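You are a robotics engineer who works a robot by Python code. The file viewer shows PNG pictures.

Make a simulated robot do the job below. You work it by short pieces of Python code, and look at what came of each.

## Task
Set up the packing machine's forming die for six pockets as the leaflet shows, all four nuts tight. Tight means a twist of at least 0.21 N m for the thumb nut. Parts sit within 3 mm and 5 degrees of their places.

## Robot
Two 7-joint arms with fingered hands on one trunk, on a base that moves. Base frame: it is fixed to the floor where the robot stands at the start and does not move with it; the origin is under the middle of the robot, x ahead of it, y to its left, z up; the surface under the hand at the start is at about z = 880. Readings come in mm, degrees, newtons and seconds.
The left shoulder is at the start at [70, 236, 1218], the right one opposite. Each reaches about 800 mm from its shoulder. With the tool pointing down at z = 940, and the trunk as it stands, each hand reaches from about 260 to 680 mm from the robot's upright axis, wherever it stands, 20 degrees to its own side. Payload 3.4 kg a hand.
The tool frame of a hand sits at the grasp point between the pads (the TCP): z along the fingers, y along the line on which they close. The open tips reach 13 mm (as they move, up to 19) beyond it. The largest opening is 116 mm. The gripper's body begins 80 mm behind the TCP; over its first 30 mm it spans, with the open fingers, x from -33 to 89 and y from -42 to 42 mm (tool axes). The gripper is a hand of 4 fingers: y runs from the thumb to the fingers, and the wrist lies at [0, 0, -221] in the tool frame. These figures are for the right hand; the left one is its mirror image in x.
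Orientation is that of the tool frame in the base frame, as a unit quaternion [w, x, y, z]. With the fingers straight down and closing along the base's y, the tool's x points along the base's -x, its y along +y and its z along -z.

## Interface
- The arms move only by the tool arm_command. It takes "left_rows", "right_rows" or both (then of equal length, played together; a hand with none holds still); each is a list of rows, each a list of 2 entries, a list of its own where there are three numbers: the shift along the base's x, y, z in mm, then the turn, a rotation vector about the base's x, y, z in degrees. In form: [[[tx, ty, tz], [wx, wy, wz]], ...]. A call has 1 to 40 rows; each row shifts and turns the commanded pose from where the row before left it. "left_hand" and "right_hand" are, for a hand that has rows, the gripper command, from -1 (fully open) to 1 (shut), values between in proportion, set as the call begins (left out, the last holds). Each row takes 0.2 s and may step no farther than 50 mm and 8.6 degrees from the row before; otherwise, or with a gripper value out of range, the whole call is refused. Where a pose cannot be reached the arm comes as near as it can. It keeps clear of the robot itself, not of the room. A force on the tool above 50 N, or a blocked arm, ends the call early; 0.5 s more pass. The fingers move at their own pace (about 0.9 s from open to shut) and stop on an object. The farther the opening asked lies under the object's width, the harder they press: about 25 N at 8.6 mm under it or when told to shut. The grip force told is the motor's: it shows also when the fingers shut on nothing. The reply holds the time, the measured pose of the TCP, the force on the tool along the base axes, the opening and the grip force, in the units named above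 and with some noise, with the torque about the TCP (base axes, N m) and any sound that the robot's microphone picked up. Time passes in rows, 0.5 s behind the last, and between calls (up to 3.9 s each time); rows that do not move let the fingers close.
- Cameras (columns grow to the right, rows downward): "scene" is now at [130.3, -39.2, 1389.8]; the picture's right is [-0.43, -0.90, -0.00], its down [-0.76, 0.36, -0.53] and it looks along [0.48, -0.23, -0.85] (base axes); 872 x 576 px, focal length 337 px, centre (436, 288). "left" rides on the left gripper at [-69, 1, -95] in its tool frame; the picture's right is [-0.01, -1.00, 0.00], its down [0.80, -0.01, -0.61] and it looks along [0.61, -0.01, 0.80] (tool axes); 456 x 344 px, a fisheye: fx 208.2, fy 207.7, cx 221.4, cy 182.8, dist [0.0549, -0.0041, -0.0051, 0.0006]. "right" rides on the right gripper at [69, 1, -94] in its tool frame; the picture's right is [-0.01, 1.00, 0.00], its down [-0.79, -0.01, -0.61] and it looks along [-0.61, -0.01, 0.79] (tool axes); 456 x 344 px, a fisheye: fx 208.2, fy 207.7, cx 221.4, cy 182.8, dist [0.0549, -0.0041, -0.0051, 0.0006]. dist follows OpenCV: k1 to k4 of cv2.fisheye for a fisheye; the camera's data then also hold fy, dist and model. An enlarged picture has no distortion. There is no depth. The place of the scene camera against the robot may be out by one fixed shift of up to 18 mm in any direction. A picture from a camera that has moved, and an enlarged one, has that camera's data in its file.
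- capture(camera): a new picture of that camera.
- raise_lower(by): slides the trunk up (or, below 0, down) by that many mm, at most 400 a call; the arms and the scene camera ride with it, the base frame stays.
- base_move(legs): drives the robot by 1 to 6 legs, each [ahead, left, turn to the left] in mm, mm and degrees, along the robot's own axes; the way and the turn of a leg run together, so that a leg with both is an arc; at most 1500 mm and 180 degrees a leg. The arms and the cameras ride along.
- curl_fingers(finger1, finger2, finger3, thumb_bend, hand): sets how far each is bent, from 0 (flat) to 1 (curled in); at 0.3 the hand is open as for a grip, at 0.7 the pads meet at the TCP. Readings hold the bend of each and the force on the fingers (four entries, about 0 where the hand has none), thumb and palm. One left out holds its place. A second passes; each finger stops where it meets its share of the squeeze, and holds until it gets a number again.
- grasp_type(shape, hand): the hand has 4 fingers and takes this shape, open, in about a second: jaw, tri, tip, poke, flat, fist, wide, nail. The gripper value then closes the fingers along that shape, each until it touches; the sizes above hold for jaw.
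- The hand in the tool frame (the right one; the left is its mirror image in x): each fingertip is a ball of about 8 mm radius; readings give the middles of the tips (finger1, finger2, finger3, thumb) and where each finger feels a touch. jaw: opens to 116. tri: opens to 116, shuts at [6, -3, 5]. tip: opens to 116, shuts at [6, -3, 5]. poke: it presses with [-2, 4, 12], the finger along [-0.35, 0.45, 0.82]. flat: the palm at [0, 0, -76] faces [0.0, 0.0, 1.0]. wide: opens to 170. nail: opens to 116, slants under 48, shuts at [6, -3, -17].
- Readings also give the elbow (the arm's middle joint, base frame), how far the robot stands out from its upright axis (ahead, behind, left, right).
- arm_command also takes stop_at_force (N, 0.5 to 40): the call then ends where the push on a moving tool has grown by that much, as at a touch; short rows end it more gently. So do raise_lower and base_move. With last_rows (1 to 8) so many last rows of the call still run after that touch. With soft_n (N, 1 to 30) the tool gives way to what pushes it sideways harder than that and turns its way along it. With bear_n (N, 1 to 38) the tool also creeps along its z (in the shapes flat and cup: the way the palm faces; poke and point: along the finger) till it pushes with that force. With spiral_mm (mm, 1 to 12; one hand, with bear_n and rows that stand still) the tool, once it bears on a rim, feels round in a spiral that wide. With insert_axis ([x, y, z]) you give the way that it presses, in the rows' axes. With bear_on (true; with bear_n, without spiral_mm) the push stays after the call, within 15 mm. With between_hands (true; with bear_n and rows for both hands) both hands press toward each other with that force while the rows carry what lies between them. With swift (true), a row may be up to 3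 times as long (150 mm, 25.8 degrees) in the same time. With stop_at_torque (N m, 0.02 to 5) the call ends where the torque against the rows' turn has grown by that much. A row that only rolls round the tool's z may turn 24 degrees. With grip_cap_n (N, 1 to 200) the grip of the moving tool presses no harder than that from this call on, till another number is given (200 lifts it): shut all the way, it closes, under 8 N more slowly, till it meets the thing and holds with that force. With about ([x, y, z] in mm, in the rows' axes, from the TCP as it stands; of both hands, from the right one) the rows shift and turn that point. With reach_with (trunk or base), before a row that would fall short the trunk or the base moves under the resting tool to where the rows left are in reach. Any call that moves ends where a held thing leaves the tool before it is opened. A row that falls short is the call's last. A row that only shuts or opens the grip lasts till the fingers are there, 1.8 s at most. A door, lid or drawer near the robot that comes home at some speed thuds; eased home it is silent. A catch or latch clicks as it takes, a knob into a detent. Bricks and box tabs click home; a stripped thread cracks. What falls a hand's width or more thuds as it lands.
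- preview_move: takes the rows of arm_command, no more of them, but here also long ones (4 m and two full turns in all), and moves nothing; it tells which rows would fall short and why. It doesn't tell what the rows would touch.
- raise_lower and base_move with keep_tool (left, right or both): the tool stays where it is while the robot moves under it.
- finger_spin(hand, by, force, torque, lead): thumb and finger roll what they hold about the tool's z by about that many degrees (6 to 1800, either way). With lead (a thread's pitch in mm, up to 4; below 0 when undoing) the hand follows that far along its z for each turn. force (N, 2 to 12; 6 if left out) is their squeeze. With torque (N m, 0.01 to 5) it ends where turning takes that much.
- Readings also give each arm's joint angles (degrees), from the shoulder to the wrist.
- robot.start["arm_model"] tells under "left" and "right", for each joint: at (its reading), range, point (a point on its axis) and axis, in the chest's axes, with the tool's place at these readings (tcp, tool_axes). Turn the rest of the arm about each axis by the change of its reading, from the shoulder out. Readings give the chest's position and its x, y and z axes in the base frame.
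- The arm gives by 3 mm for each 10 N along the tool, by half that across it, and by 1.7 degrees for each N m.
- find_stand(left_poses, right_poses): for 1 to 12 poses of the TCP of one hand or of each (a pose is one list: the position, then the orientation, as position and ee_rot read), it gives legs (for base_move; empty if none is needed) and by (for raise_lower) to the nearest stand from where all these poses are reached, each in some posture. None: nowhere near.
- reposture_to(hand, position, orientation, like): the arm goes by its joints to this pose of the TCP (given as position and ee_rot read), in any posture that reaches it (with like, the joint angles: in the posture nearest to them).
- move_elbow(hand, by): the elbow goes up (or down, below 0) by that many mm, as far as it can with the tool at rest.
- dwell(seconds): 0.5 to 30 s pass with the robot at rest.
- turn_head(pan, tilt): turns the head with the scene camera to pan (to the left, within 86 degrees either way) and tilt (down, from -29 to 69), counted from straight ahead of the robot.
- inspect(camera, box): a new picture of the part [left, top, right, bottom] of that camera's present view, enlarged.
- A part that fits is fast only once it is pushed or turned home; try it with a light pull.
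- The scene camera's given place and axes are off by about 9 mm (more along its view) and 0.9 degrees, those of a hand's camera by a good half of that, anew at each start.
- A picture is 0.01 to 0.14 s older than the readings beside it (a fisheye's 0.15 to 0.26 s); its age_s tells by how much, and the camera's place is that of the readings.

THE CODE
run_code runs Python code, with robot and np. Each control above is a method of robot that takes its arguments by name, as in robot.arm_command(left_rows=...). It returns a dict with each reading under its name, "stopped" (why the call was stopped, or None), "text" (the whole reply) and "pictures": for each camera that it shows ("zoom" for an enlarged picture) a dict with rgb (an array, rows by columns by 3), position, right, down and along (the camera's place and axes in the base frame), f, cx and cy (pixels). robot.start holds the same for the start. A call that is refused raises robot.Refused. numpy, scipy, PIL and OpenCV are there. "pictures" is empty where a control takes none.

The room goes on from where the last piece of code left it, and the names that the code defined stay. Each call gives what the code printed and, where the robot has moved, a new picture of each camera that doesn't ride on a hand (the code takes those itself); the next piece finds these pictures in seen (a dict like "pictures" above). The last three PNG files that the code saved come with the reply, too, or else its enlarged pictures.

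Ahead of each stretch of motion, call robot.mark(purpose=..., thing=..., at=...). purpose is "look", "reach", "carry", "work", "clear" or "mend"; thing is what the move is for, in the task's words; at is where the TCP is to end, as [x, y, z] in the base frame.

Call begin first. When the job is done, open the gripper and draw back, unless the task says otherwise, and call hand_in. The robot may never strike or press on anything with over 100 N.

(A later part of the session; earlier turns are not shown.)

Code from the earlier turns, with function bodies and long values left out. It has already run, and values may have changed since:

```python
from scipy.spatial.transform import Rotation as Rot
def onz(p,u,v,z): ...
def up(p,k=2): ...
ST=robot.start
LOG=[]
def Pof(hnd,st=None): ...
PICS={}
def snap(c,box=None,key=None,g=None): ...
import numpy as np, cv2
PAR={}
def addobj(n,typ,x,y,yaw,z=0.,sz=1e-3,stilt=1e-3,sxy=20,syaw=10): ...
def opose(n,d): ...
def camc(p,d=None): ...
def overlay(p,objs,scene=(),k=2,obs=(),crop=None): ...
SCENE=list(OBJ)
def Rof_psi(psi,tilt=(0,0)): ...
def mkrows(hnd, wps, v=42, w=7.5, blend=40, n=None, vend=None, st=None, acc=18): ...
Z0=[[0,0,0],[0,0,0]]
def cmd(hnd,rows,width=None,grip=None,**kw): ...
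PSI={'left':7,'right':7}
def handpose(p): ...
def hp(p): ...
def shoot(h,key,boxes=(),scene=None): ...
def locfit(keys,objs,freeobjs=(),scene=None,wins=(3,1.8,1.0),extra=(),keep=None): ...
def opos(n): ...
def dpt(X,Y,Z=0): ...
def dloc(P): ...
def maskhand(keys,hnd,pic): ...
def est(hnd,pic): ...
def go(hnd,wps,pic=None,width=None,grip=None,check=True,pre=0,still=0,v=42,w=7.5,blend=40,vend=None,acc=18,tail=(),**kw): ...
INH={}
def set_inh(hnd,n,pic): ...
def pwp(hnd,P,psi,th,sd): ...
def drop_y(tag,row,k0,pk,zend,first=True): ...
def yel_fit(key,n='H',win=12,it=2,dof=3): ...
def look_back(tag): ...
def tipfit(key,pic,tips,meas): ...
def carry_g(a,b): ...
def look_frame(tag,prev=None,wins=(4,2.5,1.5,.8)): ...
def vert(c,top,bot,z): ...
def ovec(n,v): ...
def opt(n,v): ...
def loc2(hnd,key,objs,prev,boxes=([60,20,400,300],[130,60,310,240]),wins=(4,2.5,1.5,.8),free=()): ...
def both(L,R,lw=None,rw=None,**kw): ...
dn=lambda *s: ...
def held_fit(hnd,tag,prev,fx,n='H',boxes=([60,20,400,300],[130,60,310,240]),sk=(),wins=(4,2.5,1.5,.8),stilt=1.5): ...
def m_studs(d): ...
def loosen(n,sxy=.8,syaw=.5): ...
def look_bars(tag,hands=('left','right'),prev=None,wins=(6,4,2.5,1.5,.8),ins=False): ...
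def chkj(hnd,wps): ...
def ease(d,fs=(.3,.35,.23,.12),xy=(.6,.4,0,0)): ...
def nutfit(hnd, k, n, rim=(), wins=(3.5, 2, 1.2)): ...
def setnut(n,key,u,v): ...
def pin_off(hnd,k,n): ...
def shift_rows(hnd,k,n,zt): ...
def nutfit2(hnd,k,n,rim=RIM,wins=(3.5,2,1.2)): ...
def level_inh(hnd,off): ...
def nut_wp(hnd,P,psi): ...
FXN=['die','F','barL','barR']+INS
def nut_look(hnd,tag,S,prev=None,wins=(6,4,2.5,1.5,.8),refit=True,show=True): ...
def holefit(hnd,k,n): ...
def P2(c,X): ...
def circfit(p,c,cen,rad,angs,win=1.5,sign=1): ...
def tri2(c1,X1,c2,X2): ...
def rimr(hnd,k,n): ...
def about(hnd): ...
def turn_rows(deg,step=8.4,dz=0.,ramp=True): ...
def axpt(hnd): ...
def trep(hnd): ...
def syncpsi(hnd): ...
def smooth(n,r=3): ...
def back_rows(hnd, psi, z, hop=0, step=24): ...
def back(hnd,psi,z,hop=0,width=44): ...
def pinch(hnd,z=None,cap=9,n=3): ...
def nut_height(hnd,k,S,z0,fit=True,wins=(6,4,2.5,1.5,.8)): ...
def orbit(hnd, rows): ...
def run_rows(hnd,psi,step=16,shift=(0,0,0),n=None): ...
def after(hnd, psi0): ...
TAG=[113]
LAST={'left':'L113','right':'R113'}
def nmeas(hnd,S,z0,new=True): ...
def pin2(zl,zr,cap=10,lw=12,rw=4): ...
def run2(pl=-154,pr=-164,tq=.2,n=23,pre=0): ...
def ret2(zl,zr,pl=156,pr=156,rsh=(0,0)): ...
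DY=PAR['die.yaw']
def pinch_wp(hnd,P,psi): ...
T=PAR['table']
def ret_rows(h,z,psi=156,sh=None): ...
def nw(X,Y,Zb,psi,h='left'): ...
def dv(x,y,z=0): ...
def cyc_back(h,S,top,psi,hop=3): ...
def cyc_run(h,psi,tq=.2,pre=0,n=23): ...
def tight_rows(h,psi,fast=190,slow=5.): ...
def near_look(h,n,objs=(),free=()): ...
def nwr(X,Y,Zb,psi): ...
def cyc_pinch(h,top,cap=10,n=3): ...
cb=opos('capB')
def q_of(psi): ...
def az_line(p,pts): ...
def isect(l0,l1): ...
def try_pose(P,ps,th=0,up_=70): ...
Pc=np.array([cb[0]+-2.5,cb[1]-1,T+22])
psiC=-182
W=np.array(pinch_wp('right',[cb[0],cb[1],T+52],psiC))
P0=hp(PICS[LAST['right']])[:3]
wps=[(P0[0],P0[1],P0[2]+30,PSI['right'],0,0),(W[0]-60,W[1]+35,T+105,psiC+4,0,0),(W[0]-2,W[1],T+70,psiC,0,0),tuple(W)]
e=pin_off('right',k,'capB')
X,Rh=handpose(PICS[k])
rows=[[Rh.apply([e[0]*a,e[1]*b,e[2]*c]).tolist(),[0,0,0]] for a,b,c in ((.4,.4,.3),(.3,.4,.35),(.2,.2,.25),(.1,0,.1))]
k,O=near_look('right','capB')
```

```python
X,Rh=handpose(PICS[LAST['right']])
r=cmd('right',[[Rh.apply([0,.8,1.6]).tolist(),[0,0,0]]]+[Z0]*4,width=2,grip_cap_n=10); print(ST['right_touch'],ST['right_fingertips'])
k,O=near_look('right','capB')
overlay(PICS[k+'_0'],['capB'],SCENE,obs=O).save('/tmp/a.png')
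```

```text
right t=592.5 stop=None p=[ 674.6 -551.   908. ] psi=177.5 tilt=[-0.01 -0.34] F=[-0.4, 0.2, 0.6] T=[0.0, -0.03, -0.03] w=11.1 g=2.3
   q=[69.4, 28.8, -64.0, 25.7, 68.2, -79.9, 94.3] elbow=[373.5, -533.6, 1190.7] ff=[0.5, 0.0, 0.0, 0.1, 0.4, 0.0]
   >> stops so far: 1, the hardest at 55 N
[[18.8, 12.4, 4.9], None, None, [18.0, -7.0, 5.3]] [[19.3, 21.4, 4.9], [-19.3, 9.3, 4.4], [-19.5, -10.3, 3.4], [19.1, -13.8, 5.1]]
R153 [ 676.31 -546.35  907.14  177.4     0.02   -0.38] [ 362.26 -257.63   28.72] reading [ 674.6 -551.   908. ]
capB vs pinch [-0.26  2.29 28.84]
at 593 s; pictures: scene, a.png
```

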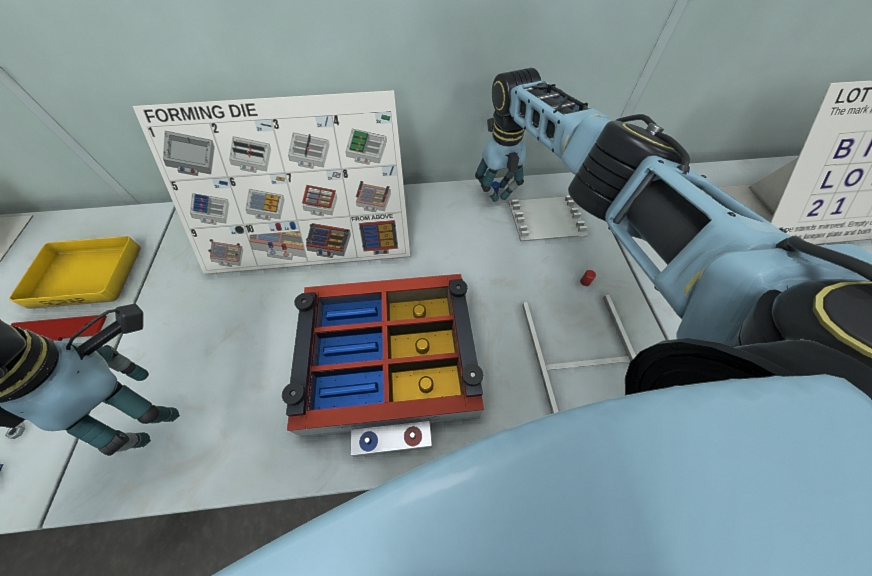

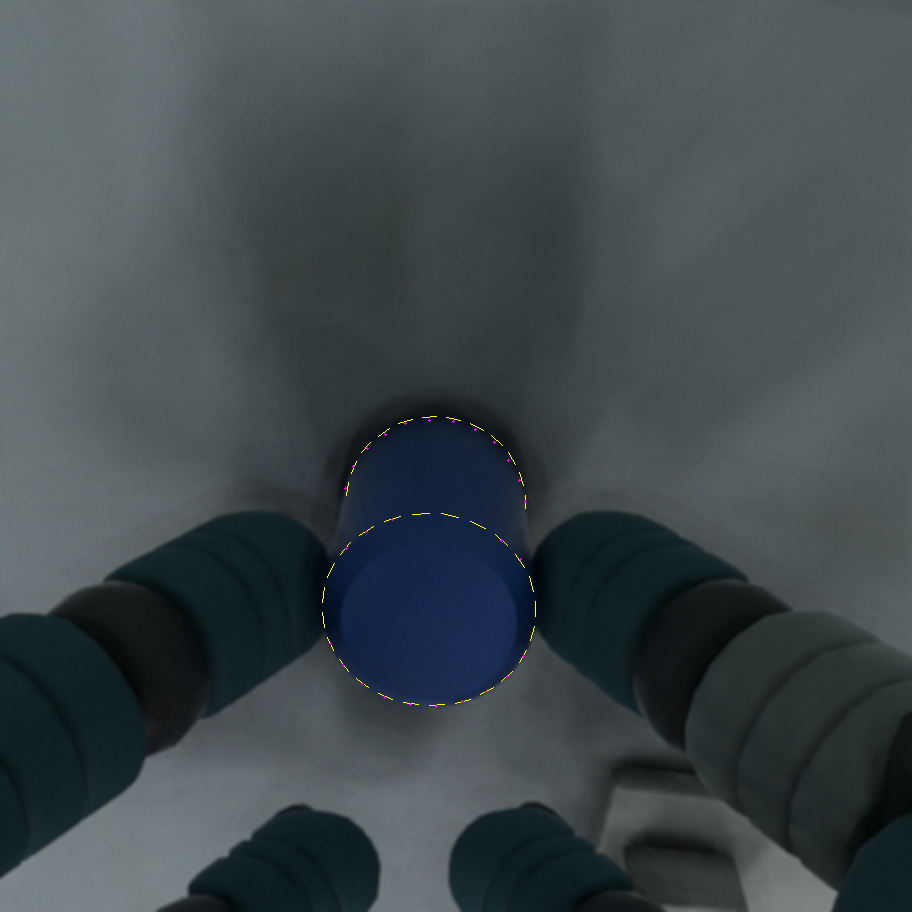

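```python
r=cmd('right',[Z0]*2); print(ST['right_touch'],ST['right_fingertips'])
k,O=near_look('right','capB')
overlay(PICS[k+'_0'],['capB'],SCENE,obs=O).save('/tmp/a.png')
set_inh('right','capB',k); print(INH['right'][2])
psiP=180+DY
def cw(X,Y,Zb,psi): return (*(dpt(X,Y,Zb+1.4)-Rof_psi(psi).apply(INH['right'][2])),psi,0,0)
PSI['right']=-182; syncpsi('right')
wps=[cw(379,-258,35,-180),cw(320,-230,95,-130),cw(150,-130,125,0),cw(-60,-10,115,135),cw(-143,33,88,psiP),cw(-141,33,60,psiP)]
rows=mkrows('right',wps,v=36,w=15,blend=30,acc=11,st=est('right',k)); print(len(rows),robot.preview_move(right_rows=rows)['text'][:600])
```

```text
right t=593.2 stop=None p=[ 674.6 -550.9  907.9] psi=177.5 tilt=[-0.01 -0.34] F=[0.0, -0.1, 0.0] T=[0.02, 0.01, -0.02] w=10.7 g=10.0
   q=[69.3, 28.8, -64.0, 25.7, 68.2, -79.9, 94.3] elbow=[373.5, -533.6, 1190.7] ff=[8.8, 0.0, 0.0, 0.0, 8.8, 0.1]
   >> stops so far: 1, the hardest at 55 N
[[18.9, 13.8, 4.0], None, None, [18.2, -7.1, 5.0]] [[19.1, 18.7, 3.9], [-19.0, 6.6, 2.5], [-19.3, -6.3, 2.1], [18.9, -11.9, 3.8]]
R154 [ 676.38 -546.61  906.74  177.36    0.05   -0.27] [ 362.38 -257.88   28.32] reading [ 674.6 -550.9  907.9]
capB vs pinch [-0.28  2.03 28.4 ]
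[18.72  3.83 28.4 ]
29 every row is in reach
right fingertips at the last pose, as now bent (base frame): [[236.0, -181.0, 964.0], [201.0, -161.0, 966.0], [204.0, -149.0, 966.0], [242.0, -151.0, 964.0]]
at 593 s; pictures: scene, a.png
```

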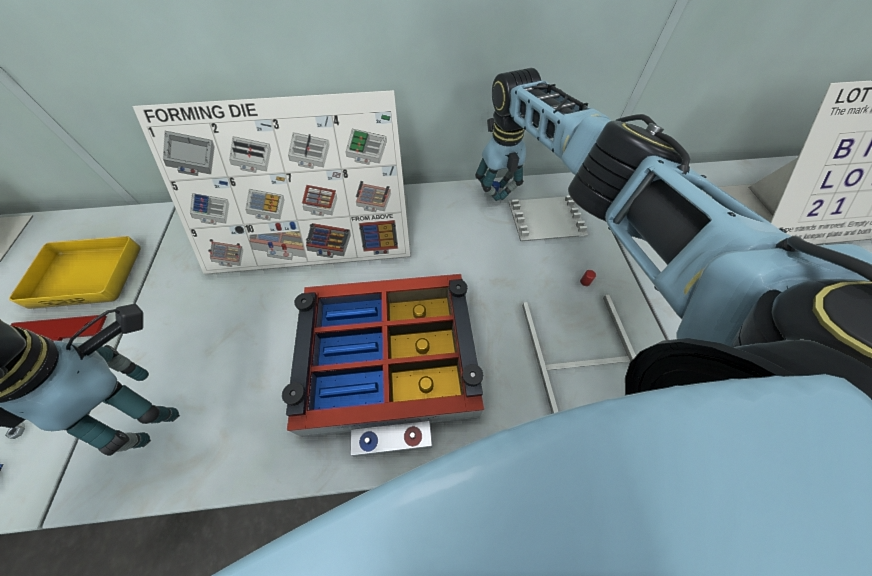

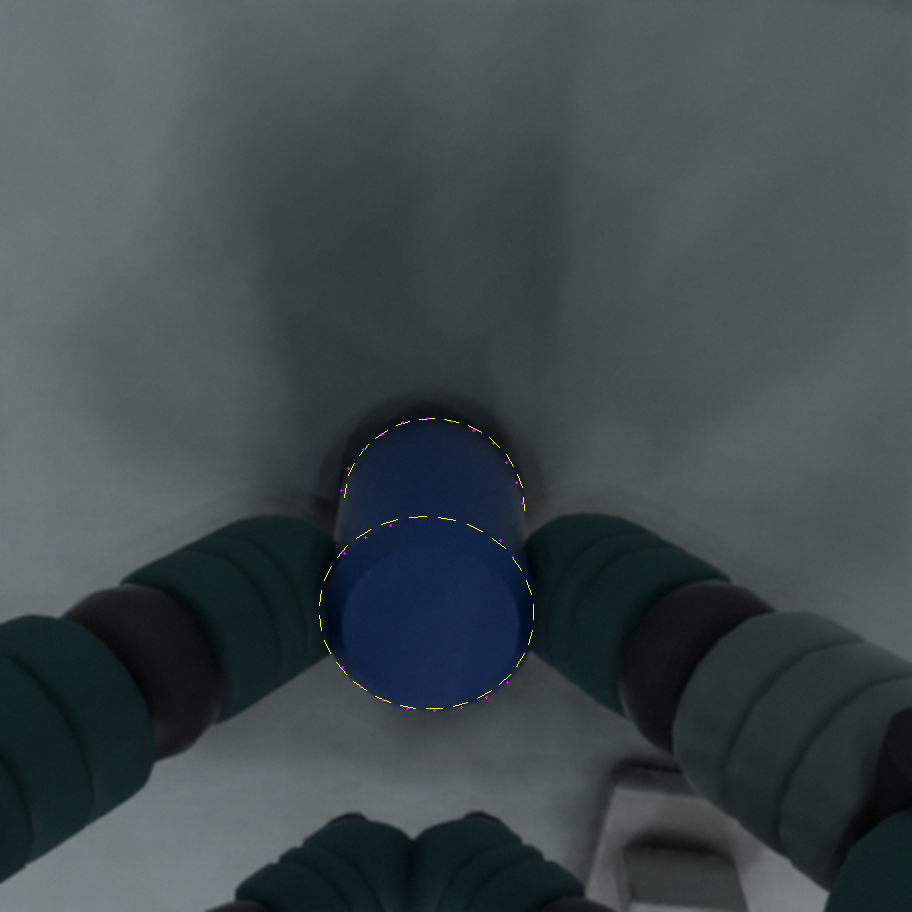

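```python
robot.mark(purpose='carry',thing='blue cap',at=[float(x) for x in cw(-139,33,22.3,psiP)[:3]])
SCENE.remove('capB')
r=cmd('right',rows+[Z0]*3,swift=True); PSI['right']=psiP; syncpsi('right')
TAG[0]+=1; k='R%d'%TAG[0]
ks=shoot('right',k,[[150,60,290,200],[60,20,400,300],[110,10,340,220]]); carry_g(LAST['right'],k); LAST['right']=k
def put_cap(k,n='Cc',stilt=3):
    X,Rh=handpose(PICS[k]); P=X+Rh.apply(INH['right'][2]); addobj(n,'cap',P[0],P[1],0,z=P[2]-PAR['table'],sz=.5,stilt=stilt,sxy=2)
put_cap(k); maskhand(ks,'right',k)
O,sd=locfit(ks,FXN,scene=SCENE+['Cc'],wins=(6,4,2.5,1.5,.8)); put_cap(k)
print(hp(PICS[k]),dloc(opos('Cc')))
overlay(PICS[k+'_0'],['Cc'],SCENE+['Cc']).save('/tmp/a.png'); overlay(PICS[k+'_2'],FXN+['Cc'],SCENE+['Cc'],obs=O).save('/tmp/b.png')
```

```text
right t=600.3 stop=None p=[ 220.3 -160.1  969.1] psi=168.6 tilt=[-0.22  0.14] F=[0.1, -0.2, -0.4] T=[0.04, 0.01, 0.03] w=10.1 g=9.7
   q=[71.5, 5.3, -96.6, 124.5, 70.2, -93.8, -131.9] elbow=[380.6, -419.6, 1180.8] ff=[8.7, 0.1, 0.0, 0.0, 8.9, 0.0]
   >> stops so far: 1, the hardest at 55 N
[ 221.3  -158.94  968.72  168.63   -0.14    0.61] [-141.63   28.75   61.72]
at 600 s; pictures: scene, a.png, b.png
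```

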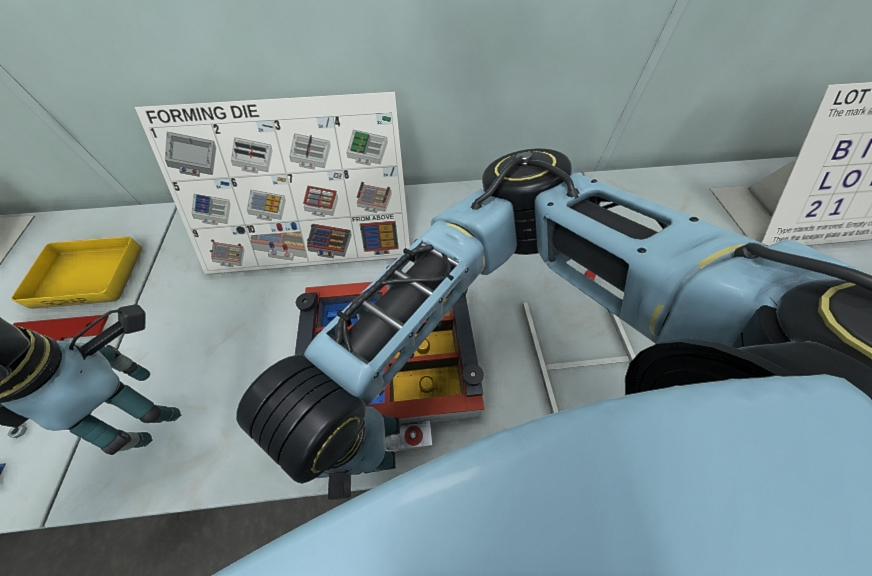

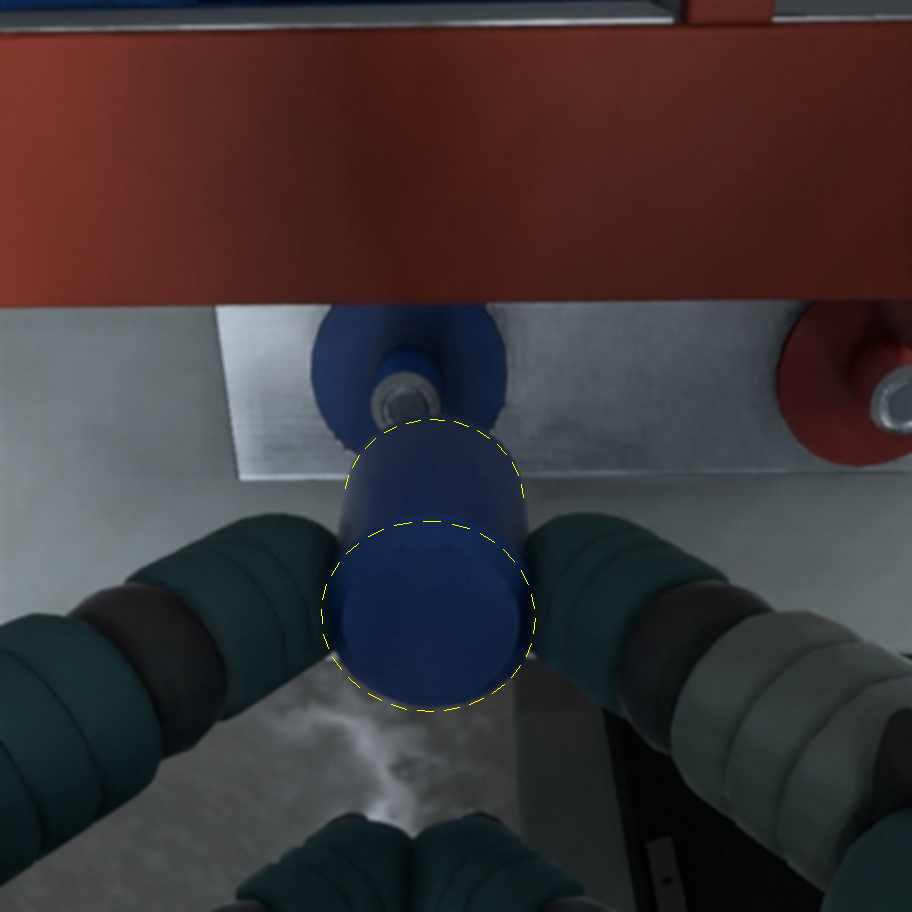

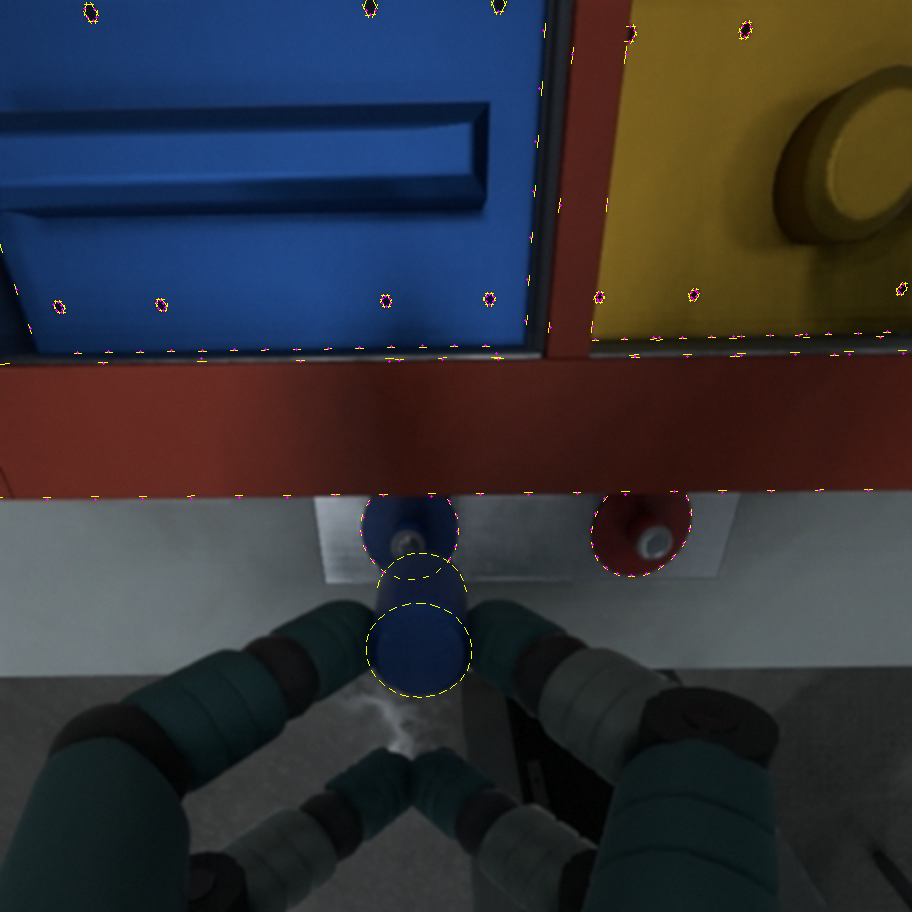

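```python
def cap_fit(k,n='Cc'):
    put_cap(k,n,stilt=4); O,sd=locfit([k+'_0',k+'_2',k+'_1'],FXN+[n],[n],scene=SCENE+[n],wins=(1.5,1.0,.7))
    Ro,to=opose(n,PAR.get); ax=Rot.from_euler('z',-DY,degrees=True).apply(Ro[:,2])
    X,Rh=handpose(PICS[k]); print(k,'cap bottom',(dloc(to)-[0,0,1.4]).round(2),'top',dloc(opt(n,[0,0,28.5])).round(2),'lean deg',np.degrees(ax[:2]).round(1),'in hand',Rh.inv().apply(to-X).round(2),'hand',hp(PICS[k]).round(1))
    return O
k=LAST['right']; O=cap_fit(k); overlay(PICS[k+'_0'],['Cc','die'],SCENE+['Cc'],obs=O).save('/tmp/a.png')
c=camc(PICS[k+'_0'])
for z in (34,35.7,37): print(z,dloc(onz(c,406/2,403/2,T+z)).round(2))
c2=camc(PICS[k+'_2'])
for z in (34,35.7,37): print(z,dloc(onz(c2,654/2,542/2,T+z)).round(2))
print({q:round(float(PAR[q]),2) for q in PAR if q.startswith('die.')})
```

```text
R155 cap bottom [-141.04   28.73   60.27] top [-140.87   28.43   90.16] lean deg [ 0.4 -0.6] in hand [19.27  3.88 28.3 ] hand [ 221.3 -158.9  968.6  168.6   -0.1    0.6]
34 [-138.59   33.02   34.  ]
35.7 [-138.02   32.92   35.7 ]
37 [-137.59   32.85   37.  ]
34 [-138.69  -33.16   34.  ]
35.7 [-138.12  -32.53   35.7 ]
37 [-137.68  -32.06   37.  ]
{'die.a': 118.92, 'die.b': 139.9, 'die.H': 57.24, 'die.ia': 95.12, 'die.ib': 114.13, 'die.dep': 44.53, 'die.sx': 32.99, 'die.sw': 8.91, 'die.ux': 74.97, 'die.uy': 128.0, 'die.uh': 26.55, 'die.px': -139.0, 'die.py': 32.98, 'die.bh': 22.29, 'die.dr': 13.99, 'die.x': 371.8, 'die.y': -222.5, 'die.z': 0.0, 'die.yaw': -11.34, 'die.rx': 0.0, 'die.ry': 0.0, 'die.ph': 13.37}
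at 600 s; pictures: a.png
```

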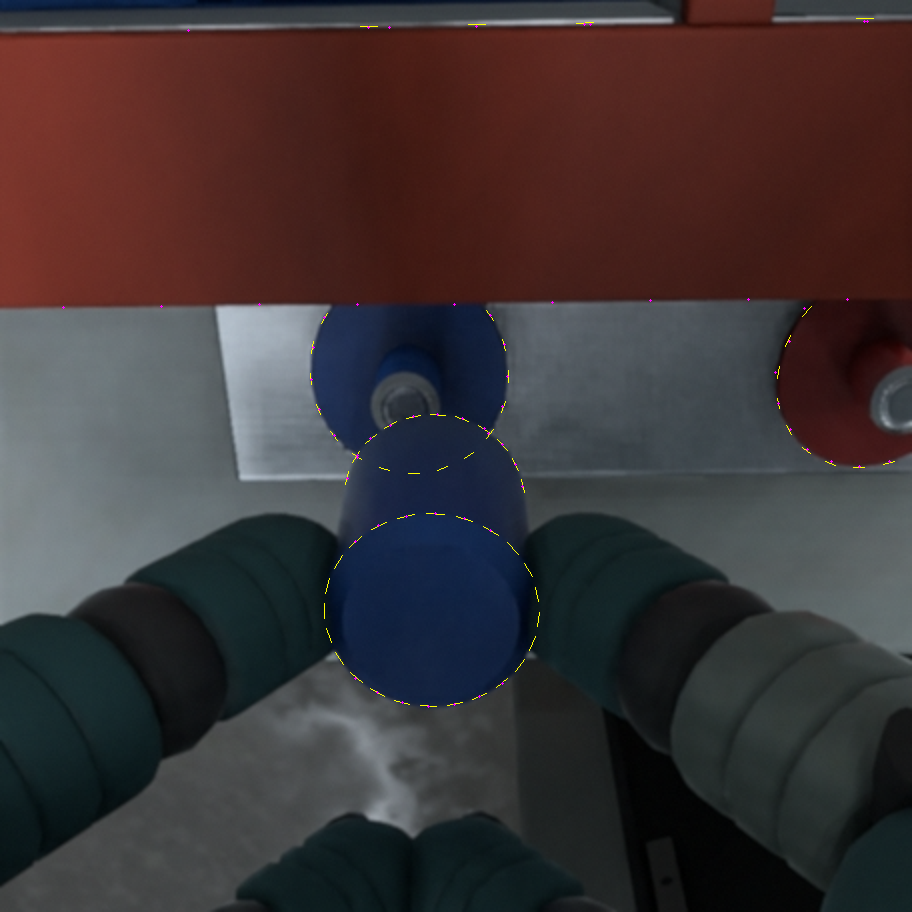

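```python
def cap_look(k0=None):
    TAG[0]+=1; k='R%d'%TAG[0]
    ks=shoot('right',k,[[150,60,290,200],[60,20,400,300],[110,10,340,220]]); carry_g(LAST['right'],k); LAST['right']=k
    put_cap(k); maskhand(ks,'right',k)
    O,sd=locfit(ks,FXN,scene=SCENE+['Cc'],wins=(5,3,2,1.2,.8)); O=cap_fit(k)
    overlay(PICS[k+'_0'],['Cc','die'],SCENE+['Cc'],obs=O).save('/tmp/a.png')
    return k,dloc(opos('Cc'))-[0,0,1.4]
X,Rh=handpose(PICS[k]); INH['right']=('cap',INH['right'][1],Rh.inv().apply(opos('Cc')-X))
b=dloc(opos('Cc'))-[0,0,1.4]; d=dv(-138.85-b[0],33-b[1],38.5-b[2]); print(d)
rows=[[[d[0]*a,d[1]*a,d[2]*c],[0,0,0]] for a,c in ((.35,.2),(.4,.35),(.2,.3),(.05,.15))]
r=cmd('right',rows+[Z0]*2,stop_at_force=3)
k,b=cap_look()
```

```text
[  2.99   3.75 -21.77]
right t=601.8 stop=None p=[ 223.7 -153.9  946.6] psi=168.6 tilt=[-0.22  0.14] F=[0.1, -0.2, -0.1] T=[-0.01, 0.01, -0.03] w=10.1 g=9.9
   q=[70.1, 5.1, -99.5, 121.7, 67.4, -91.3, -133.5] elbow=[377.1, -419.5, 1170.6] ff=[8.8, 0.0, 0.1, 0.1, 8.8, 0.1]
   >> stops so far: 1, the hardest at 55 N
R156 cap bottom [-138.15   32.98   37.53] top [-138.11   32.68   67.43] lean deg [ 0.1 -0.6] in hand [19.48  3.96 28.2 ] hand [ 224.8 -155.2  945.7  168.6   -0.2    0.5]
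at 602 s; pictures: scene, a.png
```

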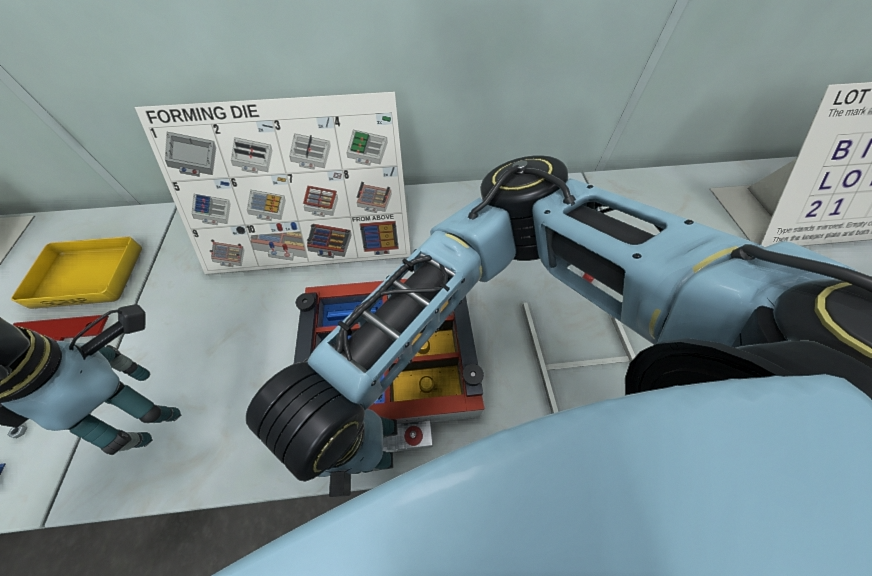

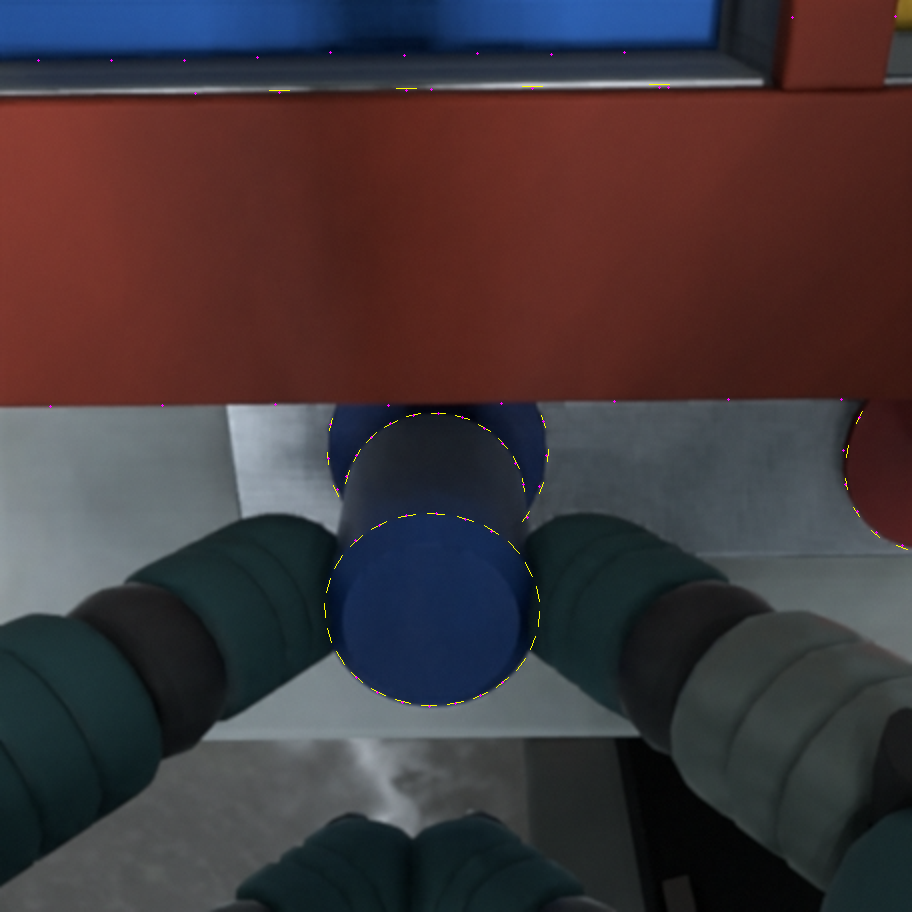

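```python
d=dv(-.5,0,-.6)
r=cmd('right',[[d.tolist(),[0,0,0]]]+dn(1,1,1,1.2,1.5,1.5,1.5,1.5,1.5,1.2,1,1,.8,.8)+[Z0]*2,stop_at_force=3.2)
k,b=cap_look()
```

```text
right t=605.5 stop=stopped in row 16 (right hand): the force on the tool changed by as much as was asked; the commanded pose now lies on the row's line, as far along as the tool got p=[ 223.4 -155.1  932.3] psi=168.6 tilt=[-0.22  0.14] F=[0.1, -0.2, 0.2] T=[0.02, 0.04, 0.06] w=10.1 g=10.3
   q=[69.1, 5.2, -101.6, 120.6, 65.4, -89.6, -133.9] elbow=[375.4, -418.5, 1165.0] ff=[9.0, 0.1, 0.0, 0.0, 9.0, 0.1]
   >> stops so far: 1, the hardest at 55 N
R157 cap bottom [-138.25   32.67   21.97] top [-138.45   32.55   51.86] lean deg [-0.4 -0.2] in hand [19.65  3.98 28.17] hand [ 224.4 -155.4  930.1  168.6   -0.2    0.5]
at 606 s; pictures: scene, a.png
```

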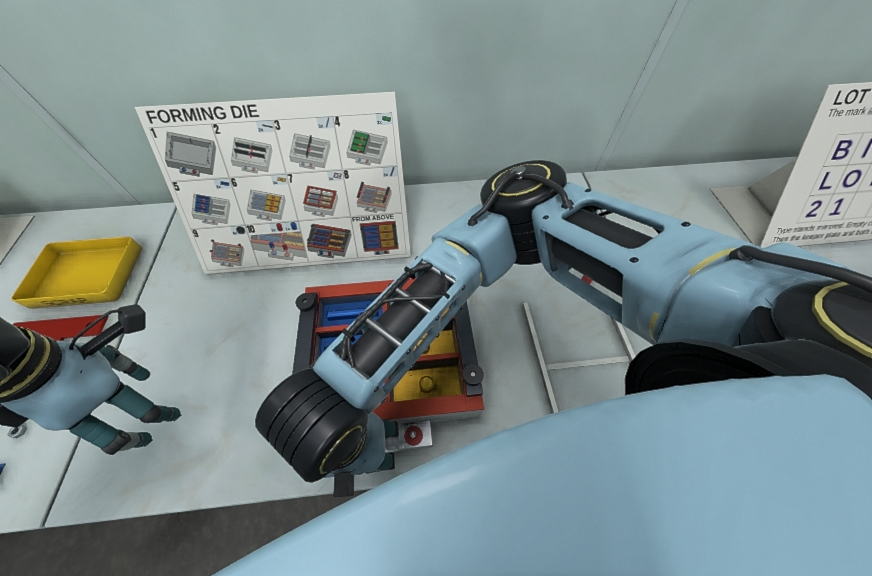

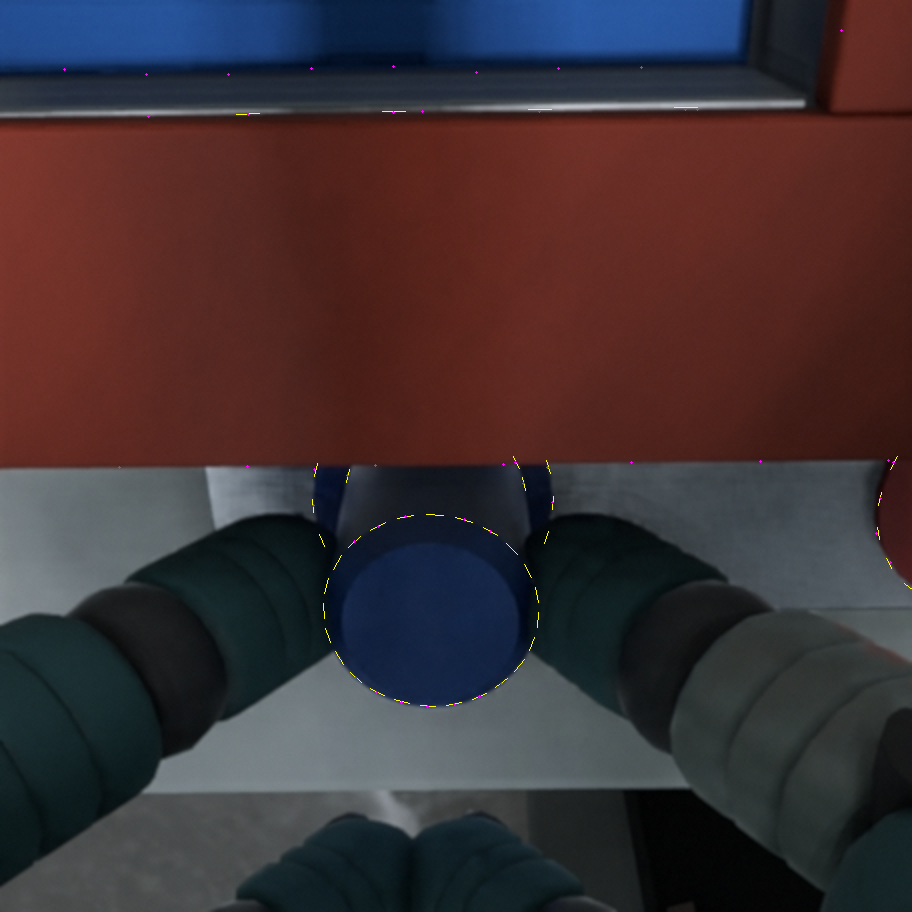

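```python
robot.mark(purpose='work',thing='blue cap (push home)',at=[223,-155,931])
r=cmd('right',dn(.8,.8,.8,.8,.8)+[Z0],stop_at_force=8); print(r['text'].split('head pan')[1])
k,b=cap_look()
```

```text
right t=607.2 stop=stopped in row 6 (right hand): the force on the tool changed by as much as was asked; the commanded pose now lies on the row's line, as far along as the tool got p=[ 223.4 -154.6  930.8] psi=168.7 tilt=[-0.36 -0.19] F=[-0.1, -0.1, 2.4] T=[-0.02, -0.02, 0.0] w=10.1 g=10.1
   q=[69.1, 4.9, -101.8, 120.5, 65.2, -89.8, -133.6] elbow=[372.4, -419.7, 1167.2] ff=[10.1, 0.0, 0.0, 0.0, 9.4, 0.0]
   >> stops so far: 1, the hardest at 55 N
, tilt: [-25.4, 57.7]
stops so far: 1, the hardest at 55 N
stopped in row 6 (right hand): the force on the tool changed by as much as was asked; the commanded pose now lies on the row's line, as far along as the tool got
R158 cap bottom [-138.57   32.55   21.5 ] top [-138.8    32.65   51.4 ] lean deg [-0.5  0.2] in hand [19.43  3.87 28.12] hand [ 224.1 -155.5  929.4  168.6   -0.4    0.1]
at 607 s; pictures: scene, a.png
```

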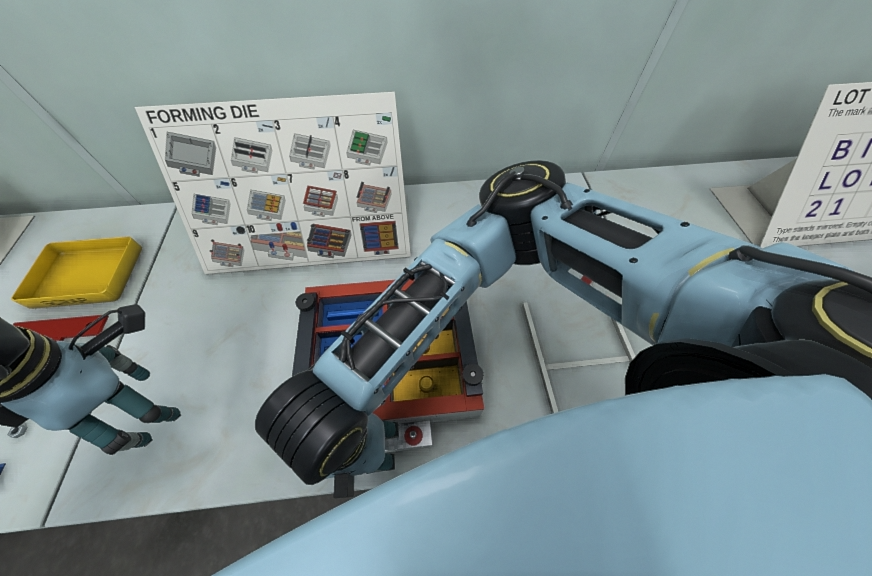

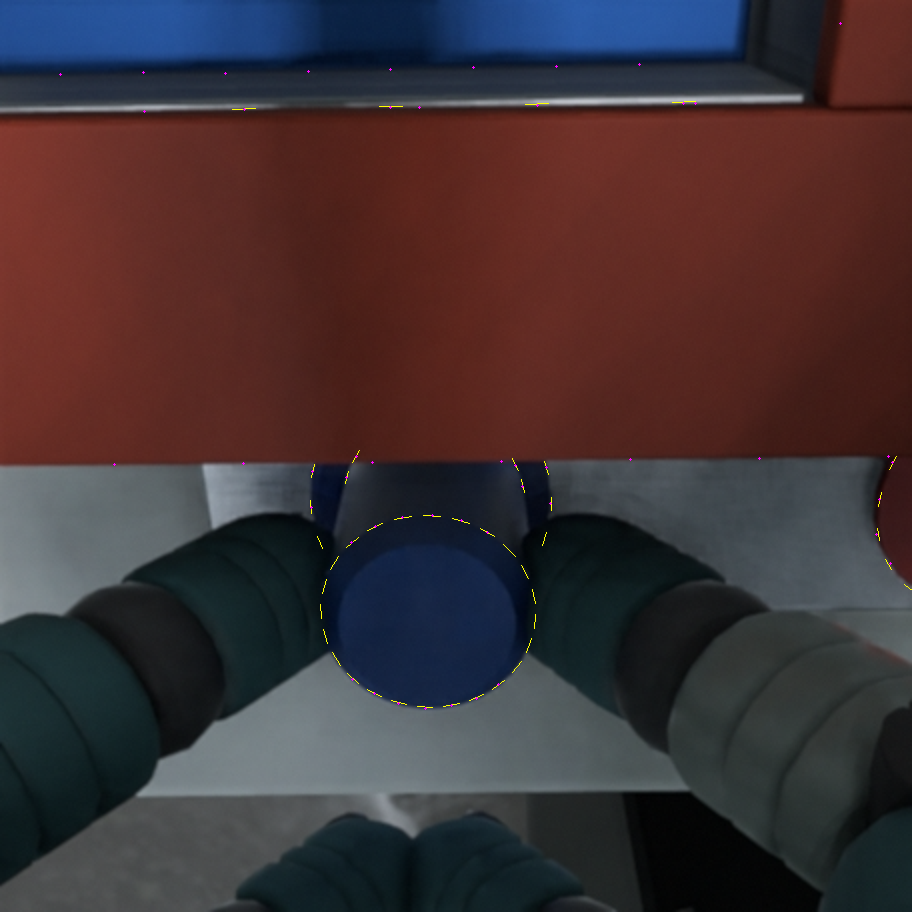

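```python
c=dpt(-139,33,0); addobj('capB','cap',c[0],c[1],0,z=23.6,sz=1,stilt=1,sxy=1); SCENE.append('capB')
psiC=92; cr=opos('capR'); k=LAST['right']
W=np.array(pinch_wp('right',[cr[0],cr[1],T+53],psiC)); P0=hp(PICS[k])[:3]
wps=[(P0[0]-1,P0[1],P0[2]+38,psiP,0,0),(P0[0]+25,P0[1]-45,T+128,psiP-8,0,0),(W[0]-35,W[1]+95,T+125,psiC+8,0,0),(W[0],W[1]+2,T+78,psiC,0,0),tuple(W)]
rows=mkrows('right',wps,v=40,blend=25,acc=12,st=est('right',k)); print(len(rows),robot.preview_move(right_rows=rows)['text'][:300])
a=np.cumsum([x[0] for x in rows],0)+P0
print([tuple(dloc(p).round(0).astype(int).tolist()) for p in a])
```

```text
18 right hand would fall short: row 7, 8, 9, 10, 11, 12 (row 7: joint 4 at its end (1 is at the shoulder); short by 27.0 mm and 5.0 degrees; another posture of the arm reaches the last pose; with reach_with the robot looks for a place from which the rows are in reach)
right fingertips at the last pose,
[(-158, 37, 63), (-157, 34, 85), (-141, 16, 110), (-120, -11, 127), (-99, -43, 128), (-78, -75, 127), (-57, -108, 127), (-37, -141, 127), (-16, -173, 126), (5, -206, 126), (26, -238, 126), (46, -271, 125), (66, -302, 118), (85, -332, 101), (100, -356, 88), (109, -372, 74), (111, -375, 60), (111, -376, 53)]
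at 607 s; pictures: scene
```

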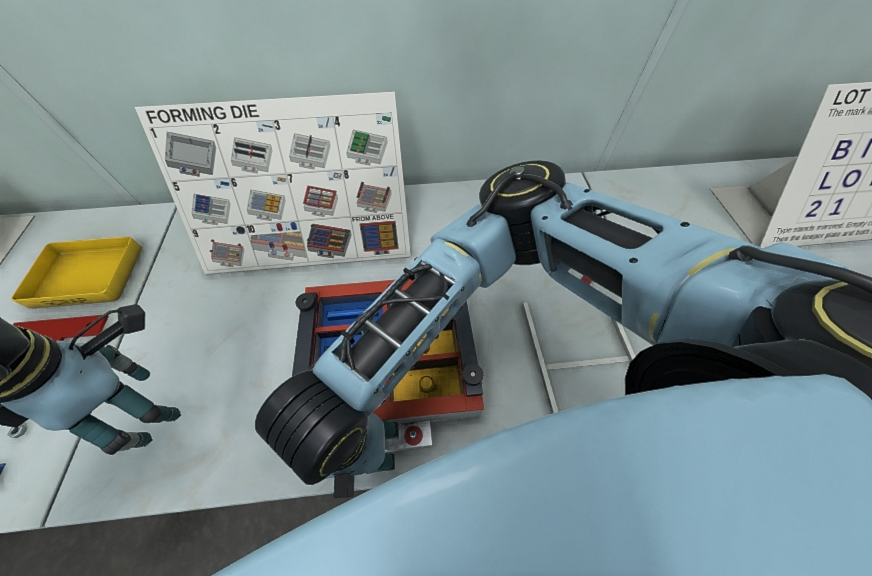

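```python
wps=[(P0[0]-1,P0[1],P0[2]+38,psiP,0,0),(*dpt(-110,15,122),psiP-6,0,0),(*dpt(15,-110,126),135,0,0),(*dpt(90,-280,112),psiC+8,0,0),(W[0],W[1]+4,T+76,psiC,0,0),tuple(W)]
rows=mkrows('right',wps,v=40,blend=25,acc=12,st=est('right',k)); t=robot.preview_move(right_rows=rows)['text']; print(len(rows),t[:200])
a=np.cumsum([x[0] for x in rows],0)+P0
print([tuple(dloc(p).round(0).astype(int).tolist()) for p in a])
assert 'every row' in t
robot.mark(purpose='reach',thing='red cap',at=[float(W[0]),float(W[1]),float(T+29)])
r=cmd('right',[Z0]*2+rows+[Z0]*3,width=38); PSI['right']=psiC; syncpsi('right')
k,O=near_look('right','capR')
overlay(PICS[k+'_1'],['capR']+FXN,SCENE,obs=O).save('/tmp/b.png'); overlay(PICS[k+'_0'],['capR'],SCENE,obs=O).save('/tmp/a.png')
p=snap('scene',[340,405,440,470],key='s_pins'); up(p,1).save('/tmp/c.png')
```

```text
18 every row is in reach
right fingertips at the last pose, as now bent (base frame): [[389.0, -632.0, 928.0], [399.0, -593.0, 930.0], [411.0, -593.0, 930.0], [419.0, -631.0, 928.0]]
[(-158, 37, 63), (-155, 35, 86), (-131, 24, 108), (-100, 5, 122), (-72, -23, 123), (-45, -50, 124), (-17, -78, 125), (10, -106, 126), (29, -141, 123), (44, -176, 121), (60, -212, 118), (76, -248, 115), (90, -284, 110), (99, -320, 96), (105, -349, 85), (110, -369, 74), (111, -374, 60), (111, -376, 53)]
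right t=613.5 stop=None p=[ 407.2 -612.4  931.2] psi=92.1 tilt=[-0. -0.] F=[-0.3, 0.8, -0.1] T=[-0.01, 0.0, 0.0] w=38.3 g=0.0
   q=[61.6, 97.3, -86.1, 118.7, 80.9, -67.1, -151.4] elbow=[151.1, -729.8, 1273.2] ff=[0.0, 0.0, 0.1, 0.0, 0.0, 0.0]
   >> heard: snap
   >> stops so far: 1, the hardest at 55 N
R159 [ 408.74 -612.86  931.42   91.9    -0.08   -0.01] [ 113.   -375.47   53.  ] reading [ 407.2 -612.4  931.2]
capR vs pinch [-0.21  1.74 53.02]
at 613 s; pictures: scene, b.png, a.png, c.png
```

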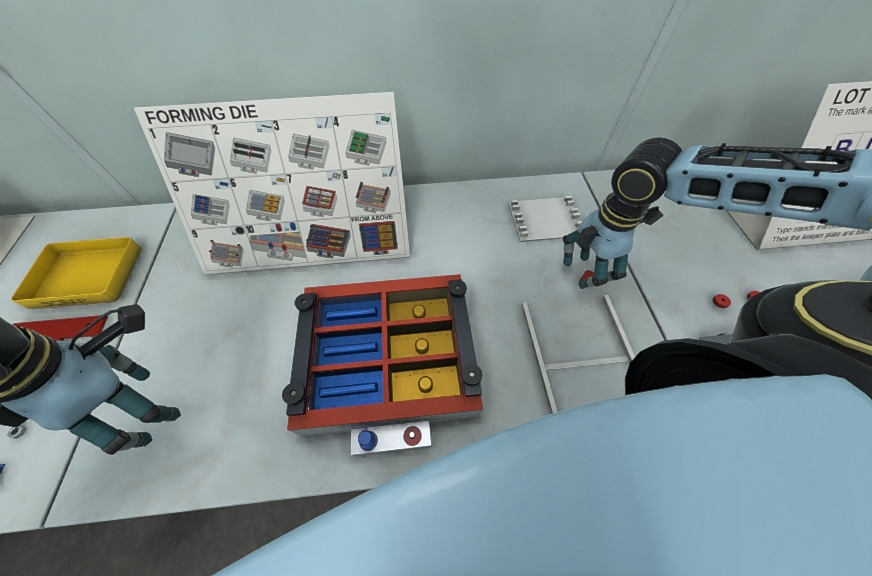

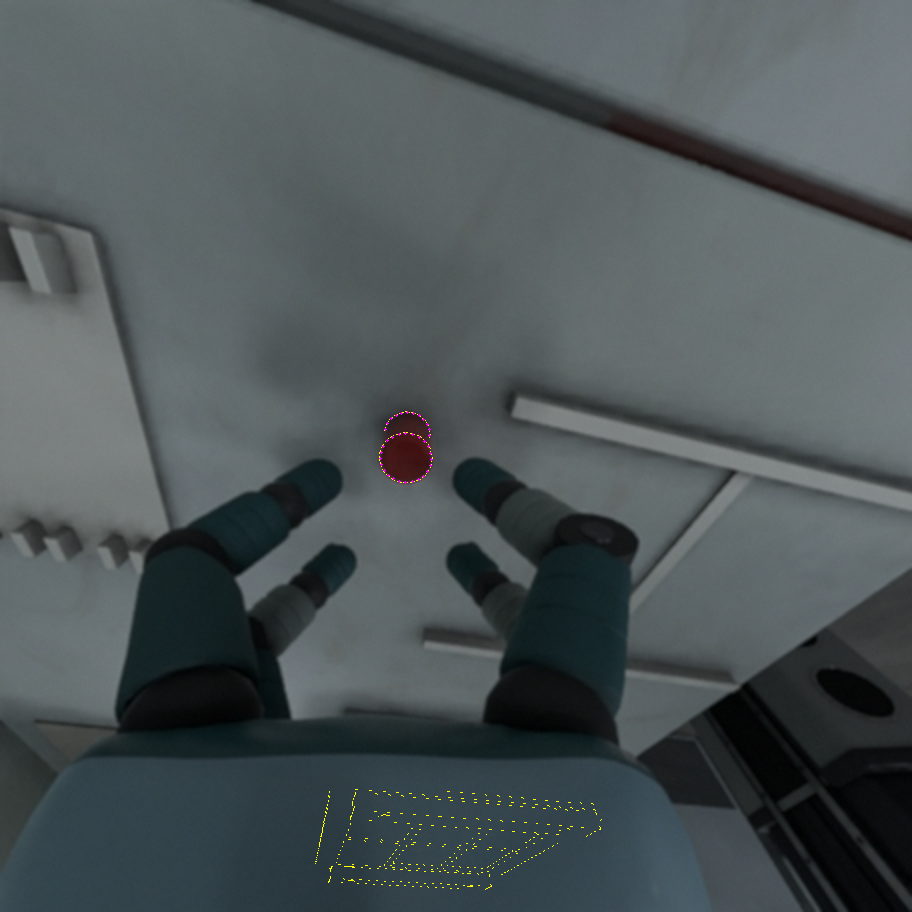

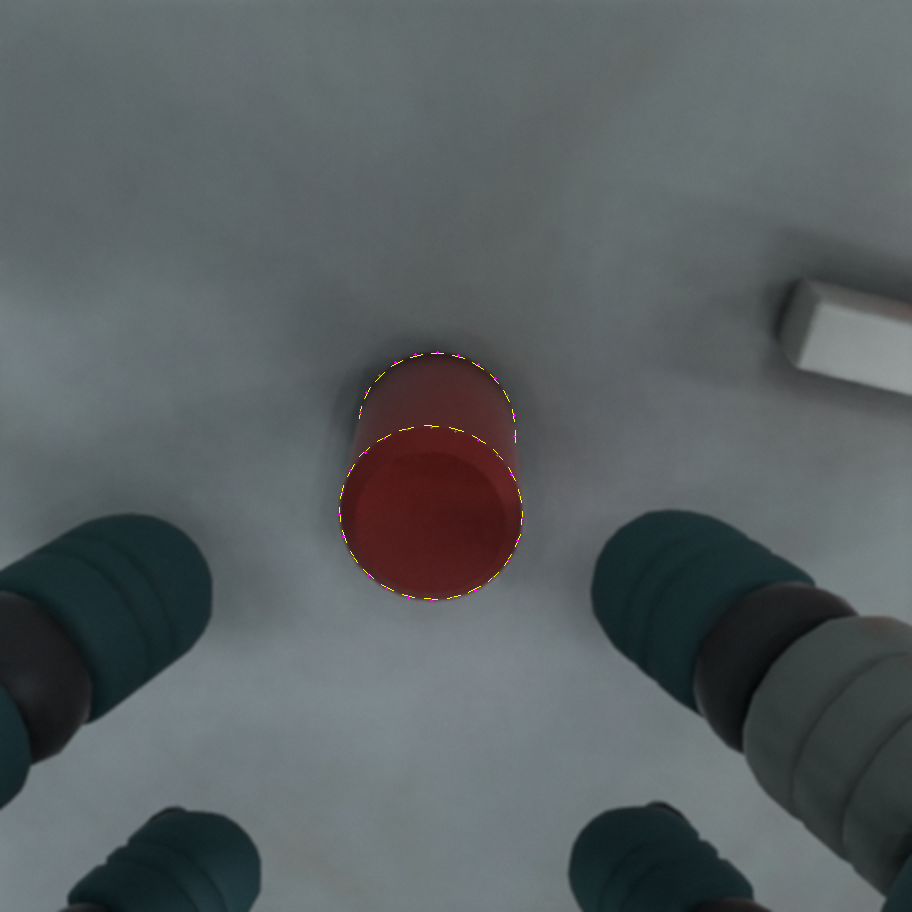

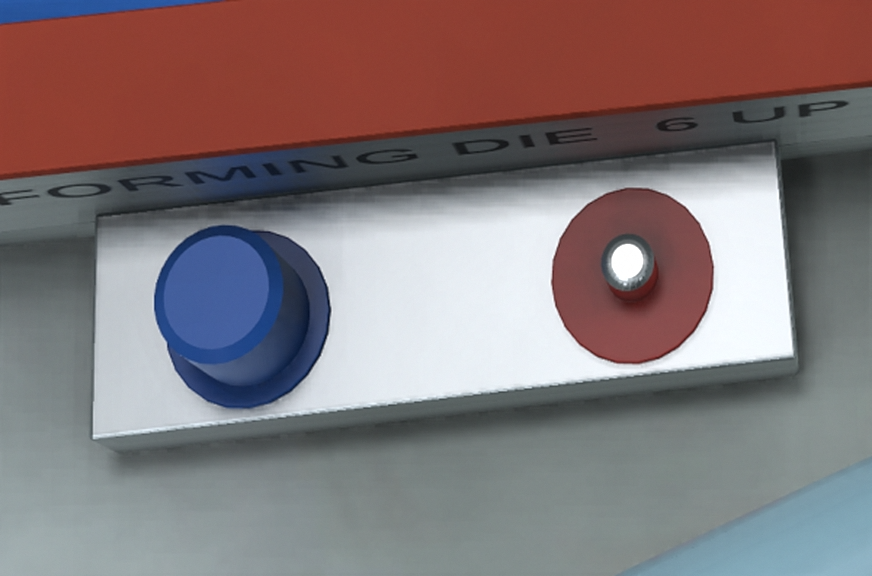

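```python
print(ST['text'][-700:])
for i,l in enumerate(LOG):
    t=l.get('text','')
    for line in t.split('\n'):
        if 'heard' in line: print(i,l.get('clock'),line)
p=snap('scene',[270,255,500,465],key='s_die'); up(p,2).save('/tmp/a.png')
p=snap('scene',[348,420,388,460],key='s_cb'); up(p,1).save('/tmp/b.png')
```

```text
e: tip
right_bend: [0.57, 0.57, 0.57, 0.57]
right_finger forces: [0.0, 0.0, 0.1, 0.0, 0.0, 0.0]
right_fingertips: [[19.0, 26.7, 5.6], [-18.6, 25.7, 4.4], [-18.5, -26.3, 4.6], [19.4, -26.8, 5.3]]
right_joint angles: [61.6, 97.3, -86.1, 118.7, 80.9, -67.1, -151.4]
right_elbow: [151.1, -729.8, 1273.2]
right joints allow a turn about the tool's z of: [320.0, -20.0]
trunk travel left (down, up): [-778.0, 162.0]
robot x, y, heading: [26.9, -229.6, 7.1]
stands out: [430.0, 263.0, 562.0, 571.0]
chest position: [24.5, -229.7, 1271.2]
chest axes: [[0.9923, 0.1238, -0.0016], [-0.1238, 0.9923, 0.0004], [0.0016, -0.0002, 1.0]]
head pan, tilt: [-25.4, 57.7]
heard: snap
stops so far: 1, the hardest at 55 N
215 613.5 heard: snap
at 613 s; pictures: a.png, b.png
```

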